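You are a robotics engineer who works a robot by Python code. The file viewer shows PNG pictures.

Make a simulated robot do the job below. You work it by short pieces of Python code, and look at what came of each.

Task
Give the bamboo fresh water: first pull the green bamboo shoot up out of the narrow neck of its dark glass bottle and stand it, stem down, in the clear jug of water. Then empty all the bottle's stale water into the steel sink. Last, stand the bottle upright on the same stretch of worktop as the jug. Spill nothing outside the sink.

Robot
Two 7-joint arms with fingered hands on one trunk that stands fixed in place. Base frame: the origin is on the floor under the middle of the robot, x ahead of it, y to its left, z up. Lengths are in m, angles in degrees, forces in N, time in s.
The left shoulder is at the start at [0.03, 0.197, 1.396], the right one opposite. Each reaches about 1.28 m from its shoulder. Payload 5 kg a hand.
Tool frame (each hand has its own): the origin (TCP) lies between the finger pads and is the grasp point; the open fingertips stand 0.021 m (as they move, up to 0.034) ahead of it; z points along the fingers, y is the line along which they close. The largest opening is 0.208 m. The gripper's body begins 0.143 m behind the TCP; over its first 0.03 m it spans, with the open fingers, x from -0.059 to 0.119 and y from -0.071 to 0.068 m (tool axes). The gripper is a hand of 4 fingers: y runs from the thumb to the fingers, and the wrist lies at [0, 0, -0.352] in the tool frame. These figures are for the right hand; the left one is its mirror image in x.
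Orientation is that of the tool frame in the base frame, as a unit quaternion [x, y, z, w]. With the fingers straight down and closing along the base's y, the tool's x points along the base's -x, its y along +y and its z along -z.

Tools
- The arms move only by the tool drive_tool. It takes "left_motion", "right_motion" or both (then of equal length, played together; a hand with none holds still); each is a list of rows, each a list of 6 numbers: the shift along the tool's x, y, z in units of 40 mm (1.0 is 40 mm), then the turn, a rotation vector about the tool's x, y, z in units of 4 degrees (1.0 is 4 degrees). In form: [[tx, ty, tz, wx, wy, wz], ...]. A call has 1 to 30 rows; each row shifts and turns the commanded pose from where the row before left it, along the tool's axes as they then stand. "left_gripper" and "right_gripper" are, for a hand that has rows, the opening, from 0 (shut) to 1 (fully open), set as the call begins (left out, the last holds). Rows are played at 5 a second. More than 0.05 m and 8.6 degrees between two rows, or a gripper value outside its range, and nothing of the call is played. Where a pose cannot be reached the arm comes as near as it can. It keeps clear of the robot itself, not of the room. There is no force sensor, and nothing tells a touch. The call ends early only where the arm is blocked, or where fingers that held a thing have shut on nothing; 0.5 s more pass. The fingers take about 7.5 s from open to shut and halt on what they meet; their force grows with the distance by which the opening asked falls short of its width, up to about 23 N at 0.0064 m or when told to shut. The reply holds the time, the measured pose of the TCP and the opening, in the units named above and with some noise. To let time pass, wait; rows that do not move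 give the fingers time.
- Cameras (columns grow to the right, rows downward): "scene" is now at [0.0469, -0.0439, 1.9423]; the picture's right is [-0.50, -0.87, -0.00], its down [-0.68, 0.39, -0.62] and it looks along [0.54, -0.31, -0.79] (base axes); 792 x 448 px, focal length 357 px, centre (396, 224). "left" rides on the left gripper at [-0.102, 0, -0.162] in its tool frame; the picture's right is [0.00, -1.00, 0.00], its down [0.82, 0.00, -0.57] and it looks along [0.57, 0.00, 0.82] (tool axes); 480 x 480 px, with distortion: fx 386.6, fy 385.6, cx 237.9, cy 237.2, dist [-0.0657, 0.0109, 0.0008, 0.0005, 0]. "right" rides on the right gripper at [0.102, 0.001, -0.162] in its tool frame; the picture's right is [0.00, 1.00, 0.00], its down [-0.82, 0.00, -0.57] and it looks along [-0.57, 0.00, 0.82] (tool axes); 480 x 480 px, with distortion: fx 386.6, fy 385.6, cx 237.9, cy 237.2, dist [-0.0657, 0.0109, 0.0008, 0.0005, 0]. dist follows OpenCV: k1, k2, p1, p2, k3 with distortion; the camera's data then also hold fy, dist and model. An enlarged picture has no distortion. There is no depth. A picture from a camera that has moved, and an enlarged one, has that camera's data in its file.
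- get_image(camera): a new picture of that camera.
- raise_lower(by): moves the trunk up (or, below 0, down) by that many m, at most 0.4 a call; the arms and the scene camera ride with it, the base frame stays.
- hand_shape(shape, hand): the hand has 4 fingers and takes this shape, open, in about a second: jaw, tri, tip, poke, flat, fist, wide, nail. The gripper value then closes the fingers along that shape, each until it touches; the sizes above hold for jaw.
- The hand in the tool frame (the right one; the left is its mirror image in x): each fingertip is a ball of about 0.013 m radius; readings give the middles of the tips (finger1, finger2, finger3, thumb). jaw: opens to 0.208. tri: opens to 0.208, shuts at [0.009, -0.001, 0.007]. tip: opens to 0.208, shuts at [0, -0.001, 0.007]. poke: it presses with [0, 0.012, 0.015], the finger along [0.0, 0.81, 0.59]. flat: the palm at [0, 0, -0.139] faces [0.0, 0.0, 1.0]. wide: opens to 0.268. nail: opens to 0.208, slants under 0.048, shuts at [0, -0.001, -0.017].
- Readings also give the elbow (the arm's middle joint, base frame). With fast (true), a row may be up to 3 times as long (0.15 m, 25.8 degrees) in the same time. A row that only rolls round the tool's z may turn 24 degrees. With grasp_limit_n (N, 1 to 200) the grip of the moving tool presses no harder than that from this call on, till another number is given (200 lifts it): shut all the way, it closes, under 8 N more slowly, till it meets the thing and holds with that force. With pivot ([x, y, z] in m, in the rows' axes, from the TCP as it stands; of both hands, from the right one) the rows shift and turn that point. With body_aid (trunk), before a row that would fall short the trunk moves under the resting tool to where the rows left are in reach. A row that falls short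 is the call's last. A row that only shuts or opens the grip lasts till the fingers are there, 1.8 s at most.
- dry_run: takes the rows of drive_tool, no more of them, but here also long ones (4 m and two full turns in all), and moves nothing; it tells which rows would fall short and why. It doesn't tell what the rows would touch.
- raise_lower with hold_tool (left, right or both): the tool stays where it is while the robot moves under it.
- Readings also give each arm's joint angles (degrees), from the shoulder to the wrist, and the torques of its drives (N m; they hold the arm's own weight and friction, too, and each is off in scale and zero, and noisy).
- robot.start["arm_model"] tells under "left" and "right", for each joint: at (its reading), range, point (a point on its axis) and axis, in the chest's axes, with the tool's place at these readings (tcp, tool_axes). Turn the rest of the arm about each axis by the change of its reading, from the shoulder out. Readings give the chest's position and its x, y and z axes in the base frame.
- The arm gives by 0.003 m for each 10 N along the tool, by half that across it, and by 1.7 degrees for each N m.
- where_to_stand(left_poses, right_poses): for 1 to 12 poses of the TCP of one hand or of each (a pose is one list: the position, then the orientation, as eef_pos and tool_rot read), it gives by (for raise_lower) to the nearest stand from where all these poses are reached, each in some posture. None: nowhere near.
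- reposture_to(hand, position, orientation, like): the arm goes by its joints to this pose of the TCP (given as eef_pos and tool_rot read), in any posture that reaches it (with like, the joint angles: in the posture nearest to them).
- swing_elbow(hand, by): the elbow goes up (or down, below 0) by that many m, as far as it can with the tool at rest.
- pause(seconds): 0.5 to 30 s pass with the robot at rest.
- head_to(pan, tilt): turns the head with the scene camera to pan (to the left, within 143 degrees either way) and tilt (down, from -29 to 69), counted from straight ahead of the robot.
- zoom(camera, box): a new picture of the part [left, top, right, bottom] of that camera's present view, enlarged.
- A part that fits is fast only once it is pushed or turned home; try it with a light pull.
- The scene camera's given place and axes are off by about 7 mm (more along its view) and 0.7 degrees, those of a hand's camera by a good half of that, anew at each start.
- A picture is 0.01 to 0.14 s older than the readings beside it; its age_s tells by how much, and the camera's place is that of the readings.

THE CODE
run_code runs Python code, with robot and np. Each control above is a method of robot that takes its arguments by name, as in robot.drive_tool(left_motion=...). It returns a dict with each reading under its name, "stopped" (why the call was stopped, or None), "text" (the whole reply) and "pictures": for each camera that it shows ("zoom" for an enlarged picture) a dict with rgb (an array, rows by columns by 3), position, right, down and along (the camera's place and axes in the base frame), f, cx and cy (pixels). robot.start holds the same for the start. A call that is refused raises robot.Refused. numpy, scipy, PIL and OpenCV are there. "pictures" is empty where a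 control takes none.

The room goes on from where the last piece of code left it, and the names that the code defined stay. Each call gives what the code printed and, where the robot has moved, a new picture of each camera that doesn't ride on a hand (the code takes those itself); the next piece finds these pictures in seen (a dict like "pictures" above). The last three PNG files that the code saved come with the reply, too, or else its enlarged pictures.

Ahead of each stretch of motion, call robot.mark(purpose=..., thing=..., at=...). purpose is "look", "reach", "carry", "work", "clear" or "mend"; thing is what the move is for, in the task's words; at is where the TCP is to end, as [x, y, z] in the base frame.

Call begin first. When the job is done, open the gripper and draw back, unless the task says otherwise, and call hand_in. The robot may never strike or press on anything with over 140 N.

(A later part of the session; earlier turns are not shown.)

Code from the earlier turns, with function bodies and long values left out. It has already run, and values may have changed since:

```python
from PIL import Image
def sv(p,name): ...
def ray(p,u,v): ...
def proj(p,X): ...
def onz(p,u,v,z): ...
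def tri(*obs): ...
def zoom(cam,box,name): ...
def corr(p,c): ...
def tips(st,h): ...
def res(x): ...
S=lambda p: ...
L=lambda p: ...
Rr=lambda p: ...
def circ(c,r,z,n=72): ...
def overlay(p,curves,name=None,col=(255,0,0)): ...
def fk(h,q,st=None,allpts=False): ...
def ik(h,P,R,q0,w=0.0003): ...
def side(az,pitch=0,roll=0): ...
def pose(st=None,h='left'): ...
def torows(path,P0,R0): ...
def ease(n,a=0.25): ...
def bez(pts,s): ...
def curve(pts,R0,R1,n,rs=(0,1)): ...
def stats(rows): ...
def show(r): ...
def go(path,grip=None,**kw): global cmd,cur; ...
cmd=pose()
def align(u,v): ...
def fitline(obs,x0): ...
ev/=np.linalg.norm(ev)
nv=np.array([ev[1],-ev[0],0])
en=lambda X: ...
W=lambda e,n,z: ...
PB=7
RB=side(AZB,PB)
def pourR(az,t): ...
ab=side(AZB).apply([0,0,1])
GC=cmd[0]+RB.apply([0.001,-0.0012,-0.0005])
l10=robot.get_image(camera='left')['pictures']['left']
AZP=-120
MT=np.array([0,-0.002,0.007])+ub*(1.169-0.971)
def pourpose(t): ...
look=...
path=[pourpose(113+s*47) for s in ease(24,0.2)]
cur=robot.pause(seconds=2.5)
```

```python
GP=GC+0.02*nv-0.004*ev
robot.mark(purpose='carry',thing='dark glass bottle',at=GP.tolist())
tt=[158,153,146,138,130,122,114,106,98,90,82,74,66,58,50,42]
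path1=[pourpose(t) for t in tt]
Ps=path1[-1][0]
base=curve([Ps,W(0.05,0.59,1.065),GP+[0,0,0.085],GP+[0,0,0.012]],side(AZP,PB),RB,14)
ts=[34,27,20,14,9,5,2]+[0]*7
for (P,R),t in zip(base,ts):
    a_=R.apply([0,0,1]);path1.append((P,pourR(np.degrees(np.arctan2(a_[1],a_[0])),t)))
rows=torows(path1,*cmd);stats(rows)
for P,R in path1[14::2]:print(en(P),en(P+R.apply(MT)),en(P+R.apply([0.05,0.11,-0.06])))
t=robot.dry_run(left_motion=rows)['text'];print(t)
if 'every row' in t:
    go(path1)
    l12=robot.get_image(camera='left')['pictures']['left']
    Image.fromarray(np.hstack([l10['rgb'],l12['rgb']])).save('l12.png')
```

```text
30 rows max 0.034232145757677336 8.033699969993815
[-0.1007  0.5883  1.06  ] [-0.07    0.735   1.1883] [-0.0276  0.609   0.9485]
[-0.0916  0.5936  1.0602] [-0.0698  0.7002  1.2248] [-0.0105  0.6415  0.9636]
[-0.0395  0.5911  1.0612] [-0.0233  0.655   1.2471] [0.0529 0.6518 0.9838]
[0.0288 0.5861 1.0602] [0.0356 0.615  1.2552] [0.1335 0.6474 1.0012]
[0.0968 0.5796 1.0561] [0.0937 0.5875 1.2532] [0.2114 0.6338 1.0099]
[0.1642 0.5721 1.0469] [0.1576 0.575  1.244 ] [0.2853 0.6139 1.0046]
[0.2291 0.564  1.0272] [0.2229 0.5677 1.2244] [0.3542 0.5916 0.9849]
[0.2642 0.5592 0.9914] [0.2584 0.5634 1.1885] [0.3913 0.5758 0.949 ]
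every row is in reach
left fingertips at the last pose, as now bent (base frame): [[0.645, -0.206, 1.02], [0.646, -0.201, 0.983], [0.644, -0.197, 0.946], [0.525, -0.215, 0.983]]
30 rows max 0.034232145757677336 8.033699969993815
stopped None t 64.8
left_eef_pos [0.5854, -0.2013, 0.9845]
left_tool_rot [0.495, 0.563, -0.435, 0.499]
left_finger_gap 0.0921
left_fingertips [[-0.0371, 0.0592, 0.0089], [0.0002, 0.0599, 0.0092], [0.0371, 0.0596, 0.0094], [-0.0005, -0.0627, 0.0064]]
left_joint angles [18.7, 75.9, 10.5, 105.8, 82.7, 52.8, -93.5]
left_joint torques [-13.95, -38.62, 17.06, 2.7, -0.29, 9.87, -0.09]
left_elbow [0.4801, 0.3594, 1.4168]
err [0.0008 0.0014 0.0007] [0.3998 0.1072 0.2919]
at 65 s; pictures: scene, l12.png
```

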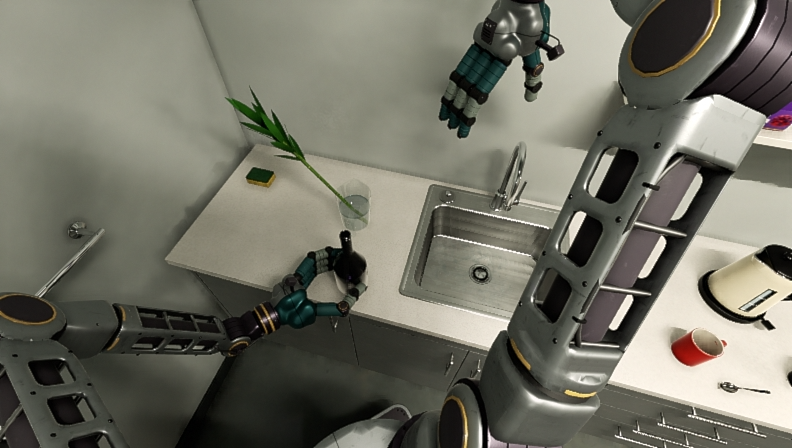

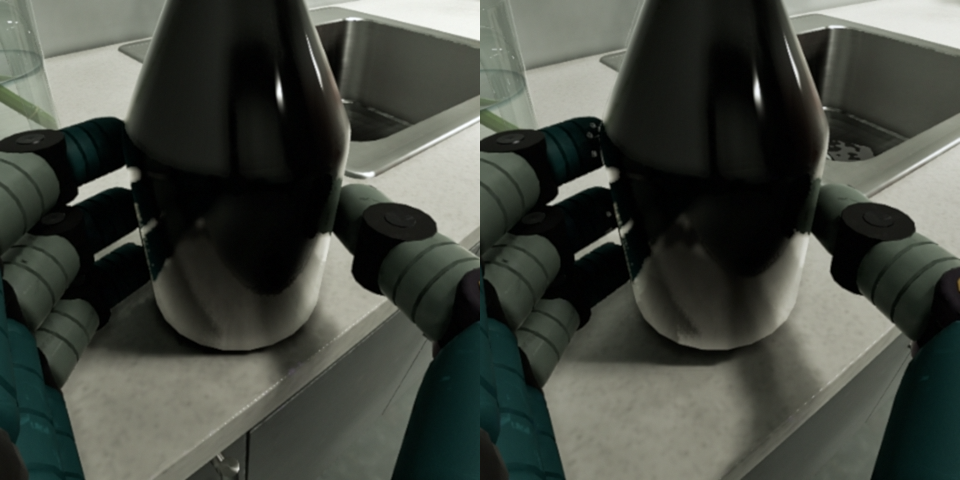

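```python
robot.mark(purpose='carry',thing='dark glass bottle',at=GP.tolist())
go([(GP+[0,0,dz],RB) for dz in [0.007,0.003,0.0005,-0.001]])
l13=robot.get_image(camera='left')['pictures']['left']
Image.fromarray(np.hstack([l10['rgb'],l13['rgb']])).save('l13.png')
```

```text
4 rows max 0.0050000000000000044 0.0
stopped None t 65.9
left_eef_pos [0.5866, -0.2003, 0.9719]
left_tool_rot [0.493, 0.565, -0.433, 0.501]
left_finger_gap 0.0921
left_fingertips [[-0.0371, 0.0592, 0.0089], [0.0002, 0.0599, 0.0092], [0.0371, 0.0596, 0.0094], [-0.0005, -0.0627, 0.0064]]
left_joint angles [19.1, 77.2, 10.4, 104.8, 82.8, 52.8, -94.2]
left_joint torques [-14.38, -38.18, 16.85, 3.67, -0.47, 8.99, -0.3]
left_elbow [0.4833, 0.3597, 1.4098]
err [0.002  0.0024 0.0011] [-0.0565  0.1052  0.2639]
at 66 s; pictures: scene, l13.png
```

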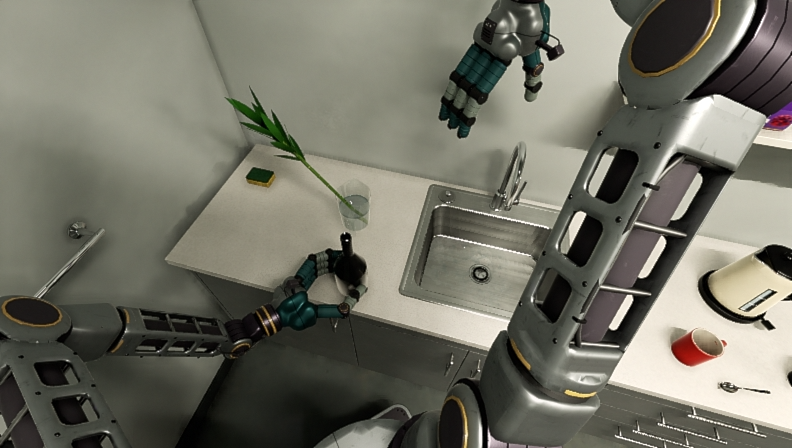

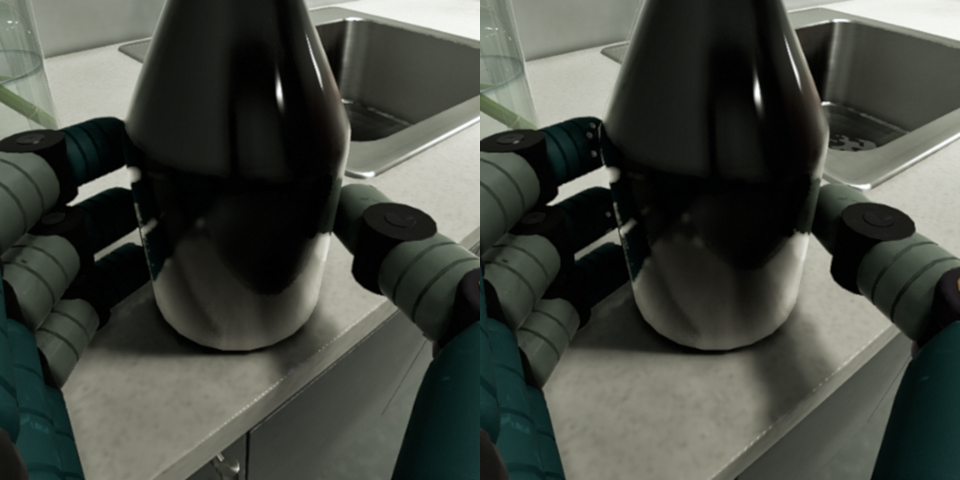

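```python
PE=cmd[0]-0.19*ab+[0,0,0.08]
robot.mark(purpose='clear',thing='dark glass bottle',at=PE.tolist())
go([cmd],0.64)
if cur['left_finger_gap']>0.12:
    go(curve([cmd[0],cmd[0]-0.1*ab+[0,0,0.012],PE],RB,RB,11),0.9)
l14=robot.get_image(camera='left')['pictures']['left'];sv(l14,'l14.png')
zf=zoom('scene',[210,80,450,320],'zf.png')
zf2=zoom('scene',[310,215,510,345],'zf2.png')
```

```text
1 rows max 0.0 0.0
stopped None t 67.5
left_eef_pos [0.5864, -0.2014, 0.9713]
left_tool_rot [0.491, 0.565, -0.433, 0.501]
left_finger_gap 0.132
left_fingertips [[-0.0371, 0.0782, 0.0079], [-0.0004, 0.0795, 0.0092], [0.038, 0.0794, 0.0097], [-0.0006, -0.0816, 0.0065]]
left_joint angles [19.1, 77.2, 10.4, 104.7, 82.8, 52.9, -94.0]
left_joint torques [-13.41, -36.11, 15.25, 1.76, -0.57, 7.12, 0.09]
left_elbow [0.4833, 0.3597, 1.4098]
err [0.0018 0.0013 0.0005] [-0.1713  0.0056  0.1345]
11 rows max 0.02303778379756031 0.0
stopped None t 70.2
left_eef_pos [0.5578, -0.012, 1.051]
left_tool_rot [0.493, 0.565, -0.433, 0.501]
left_finger_gap 0.1865
left_fingertips [[-0.036, 0.1058, 0.0088], [0.0002, 0.1059, 0.0075], [0.0375, 0.1054, 0.0097], [0.0008, -0.1093, 0.0063]]
left_joint angles [27.2, 60.1, 1.5, 113.4, 69.2, 64.1, -86.2]
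left_joint torques [-12.13, -35.89, 10.21, 2.11, -0.02, 7.23, 0.0]
left_elbow [0.4189, 0.453, 1.5133]
err [-0.0004  0.0026  0.0002] [-0.0565  0.1052  0.2639]
at 70 s; pictures: scene, l14.png, zf.png, zf2.png
```

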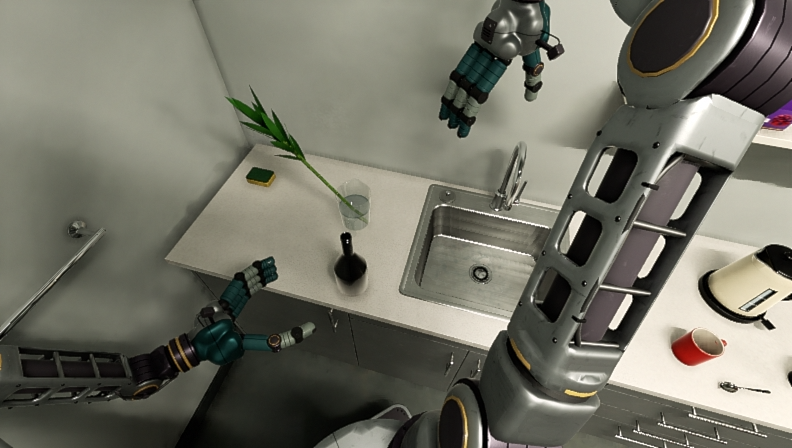

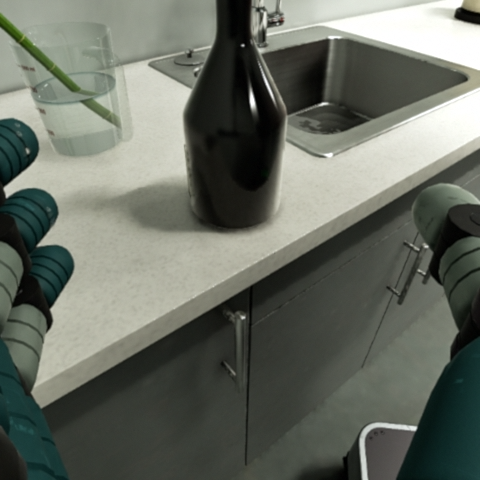

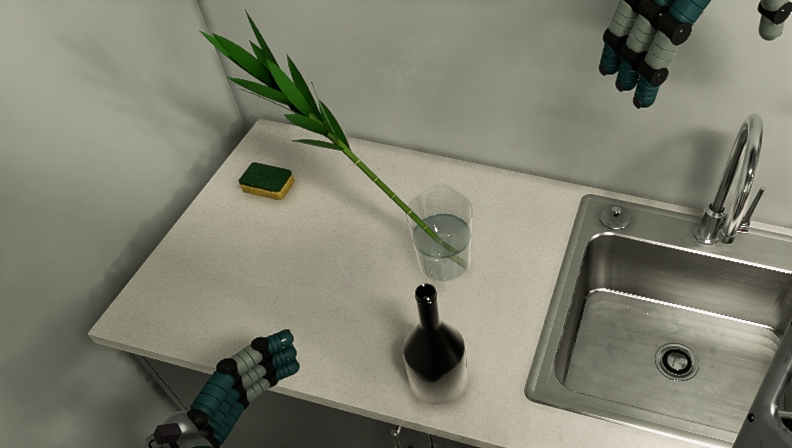

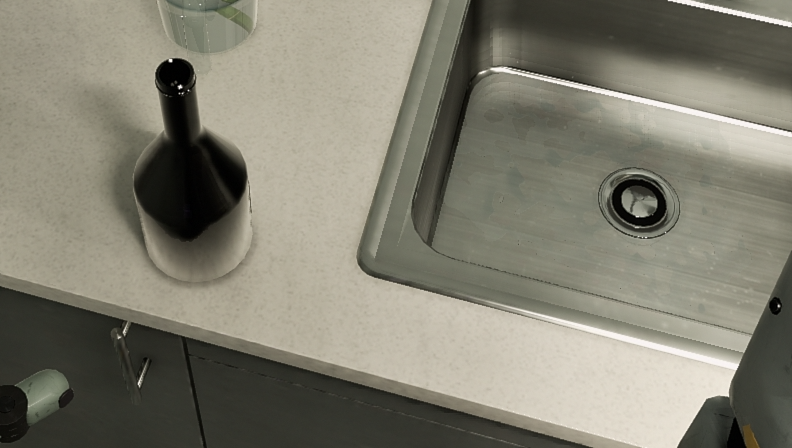

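Request:
hand_in()

```text
Handed in.
```

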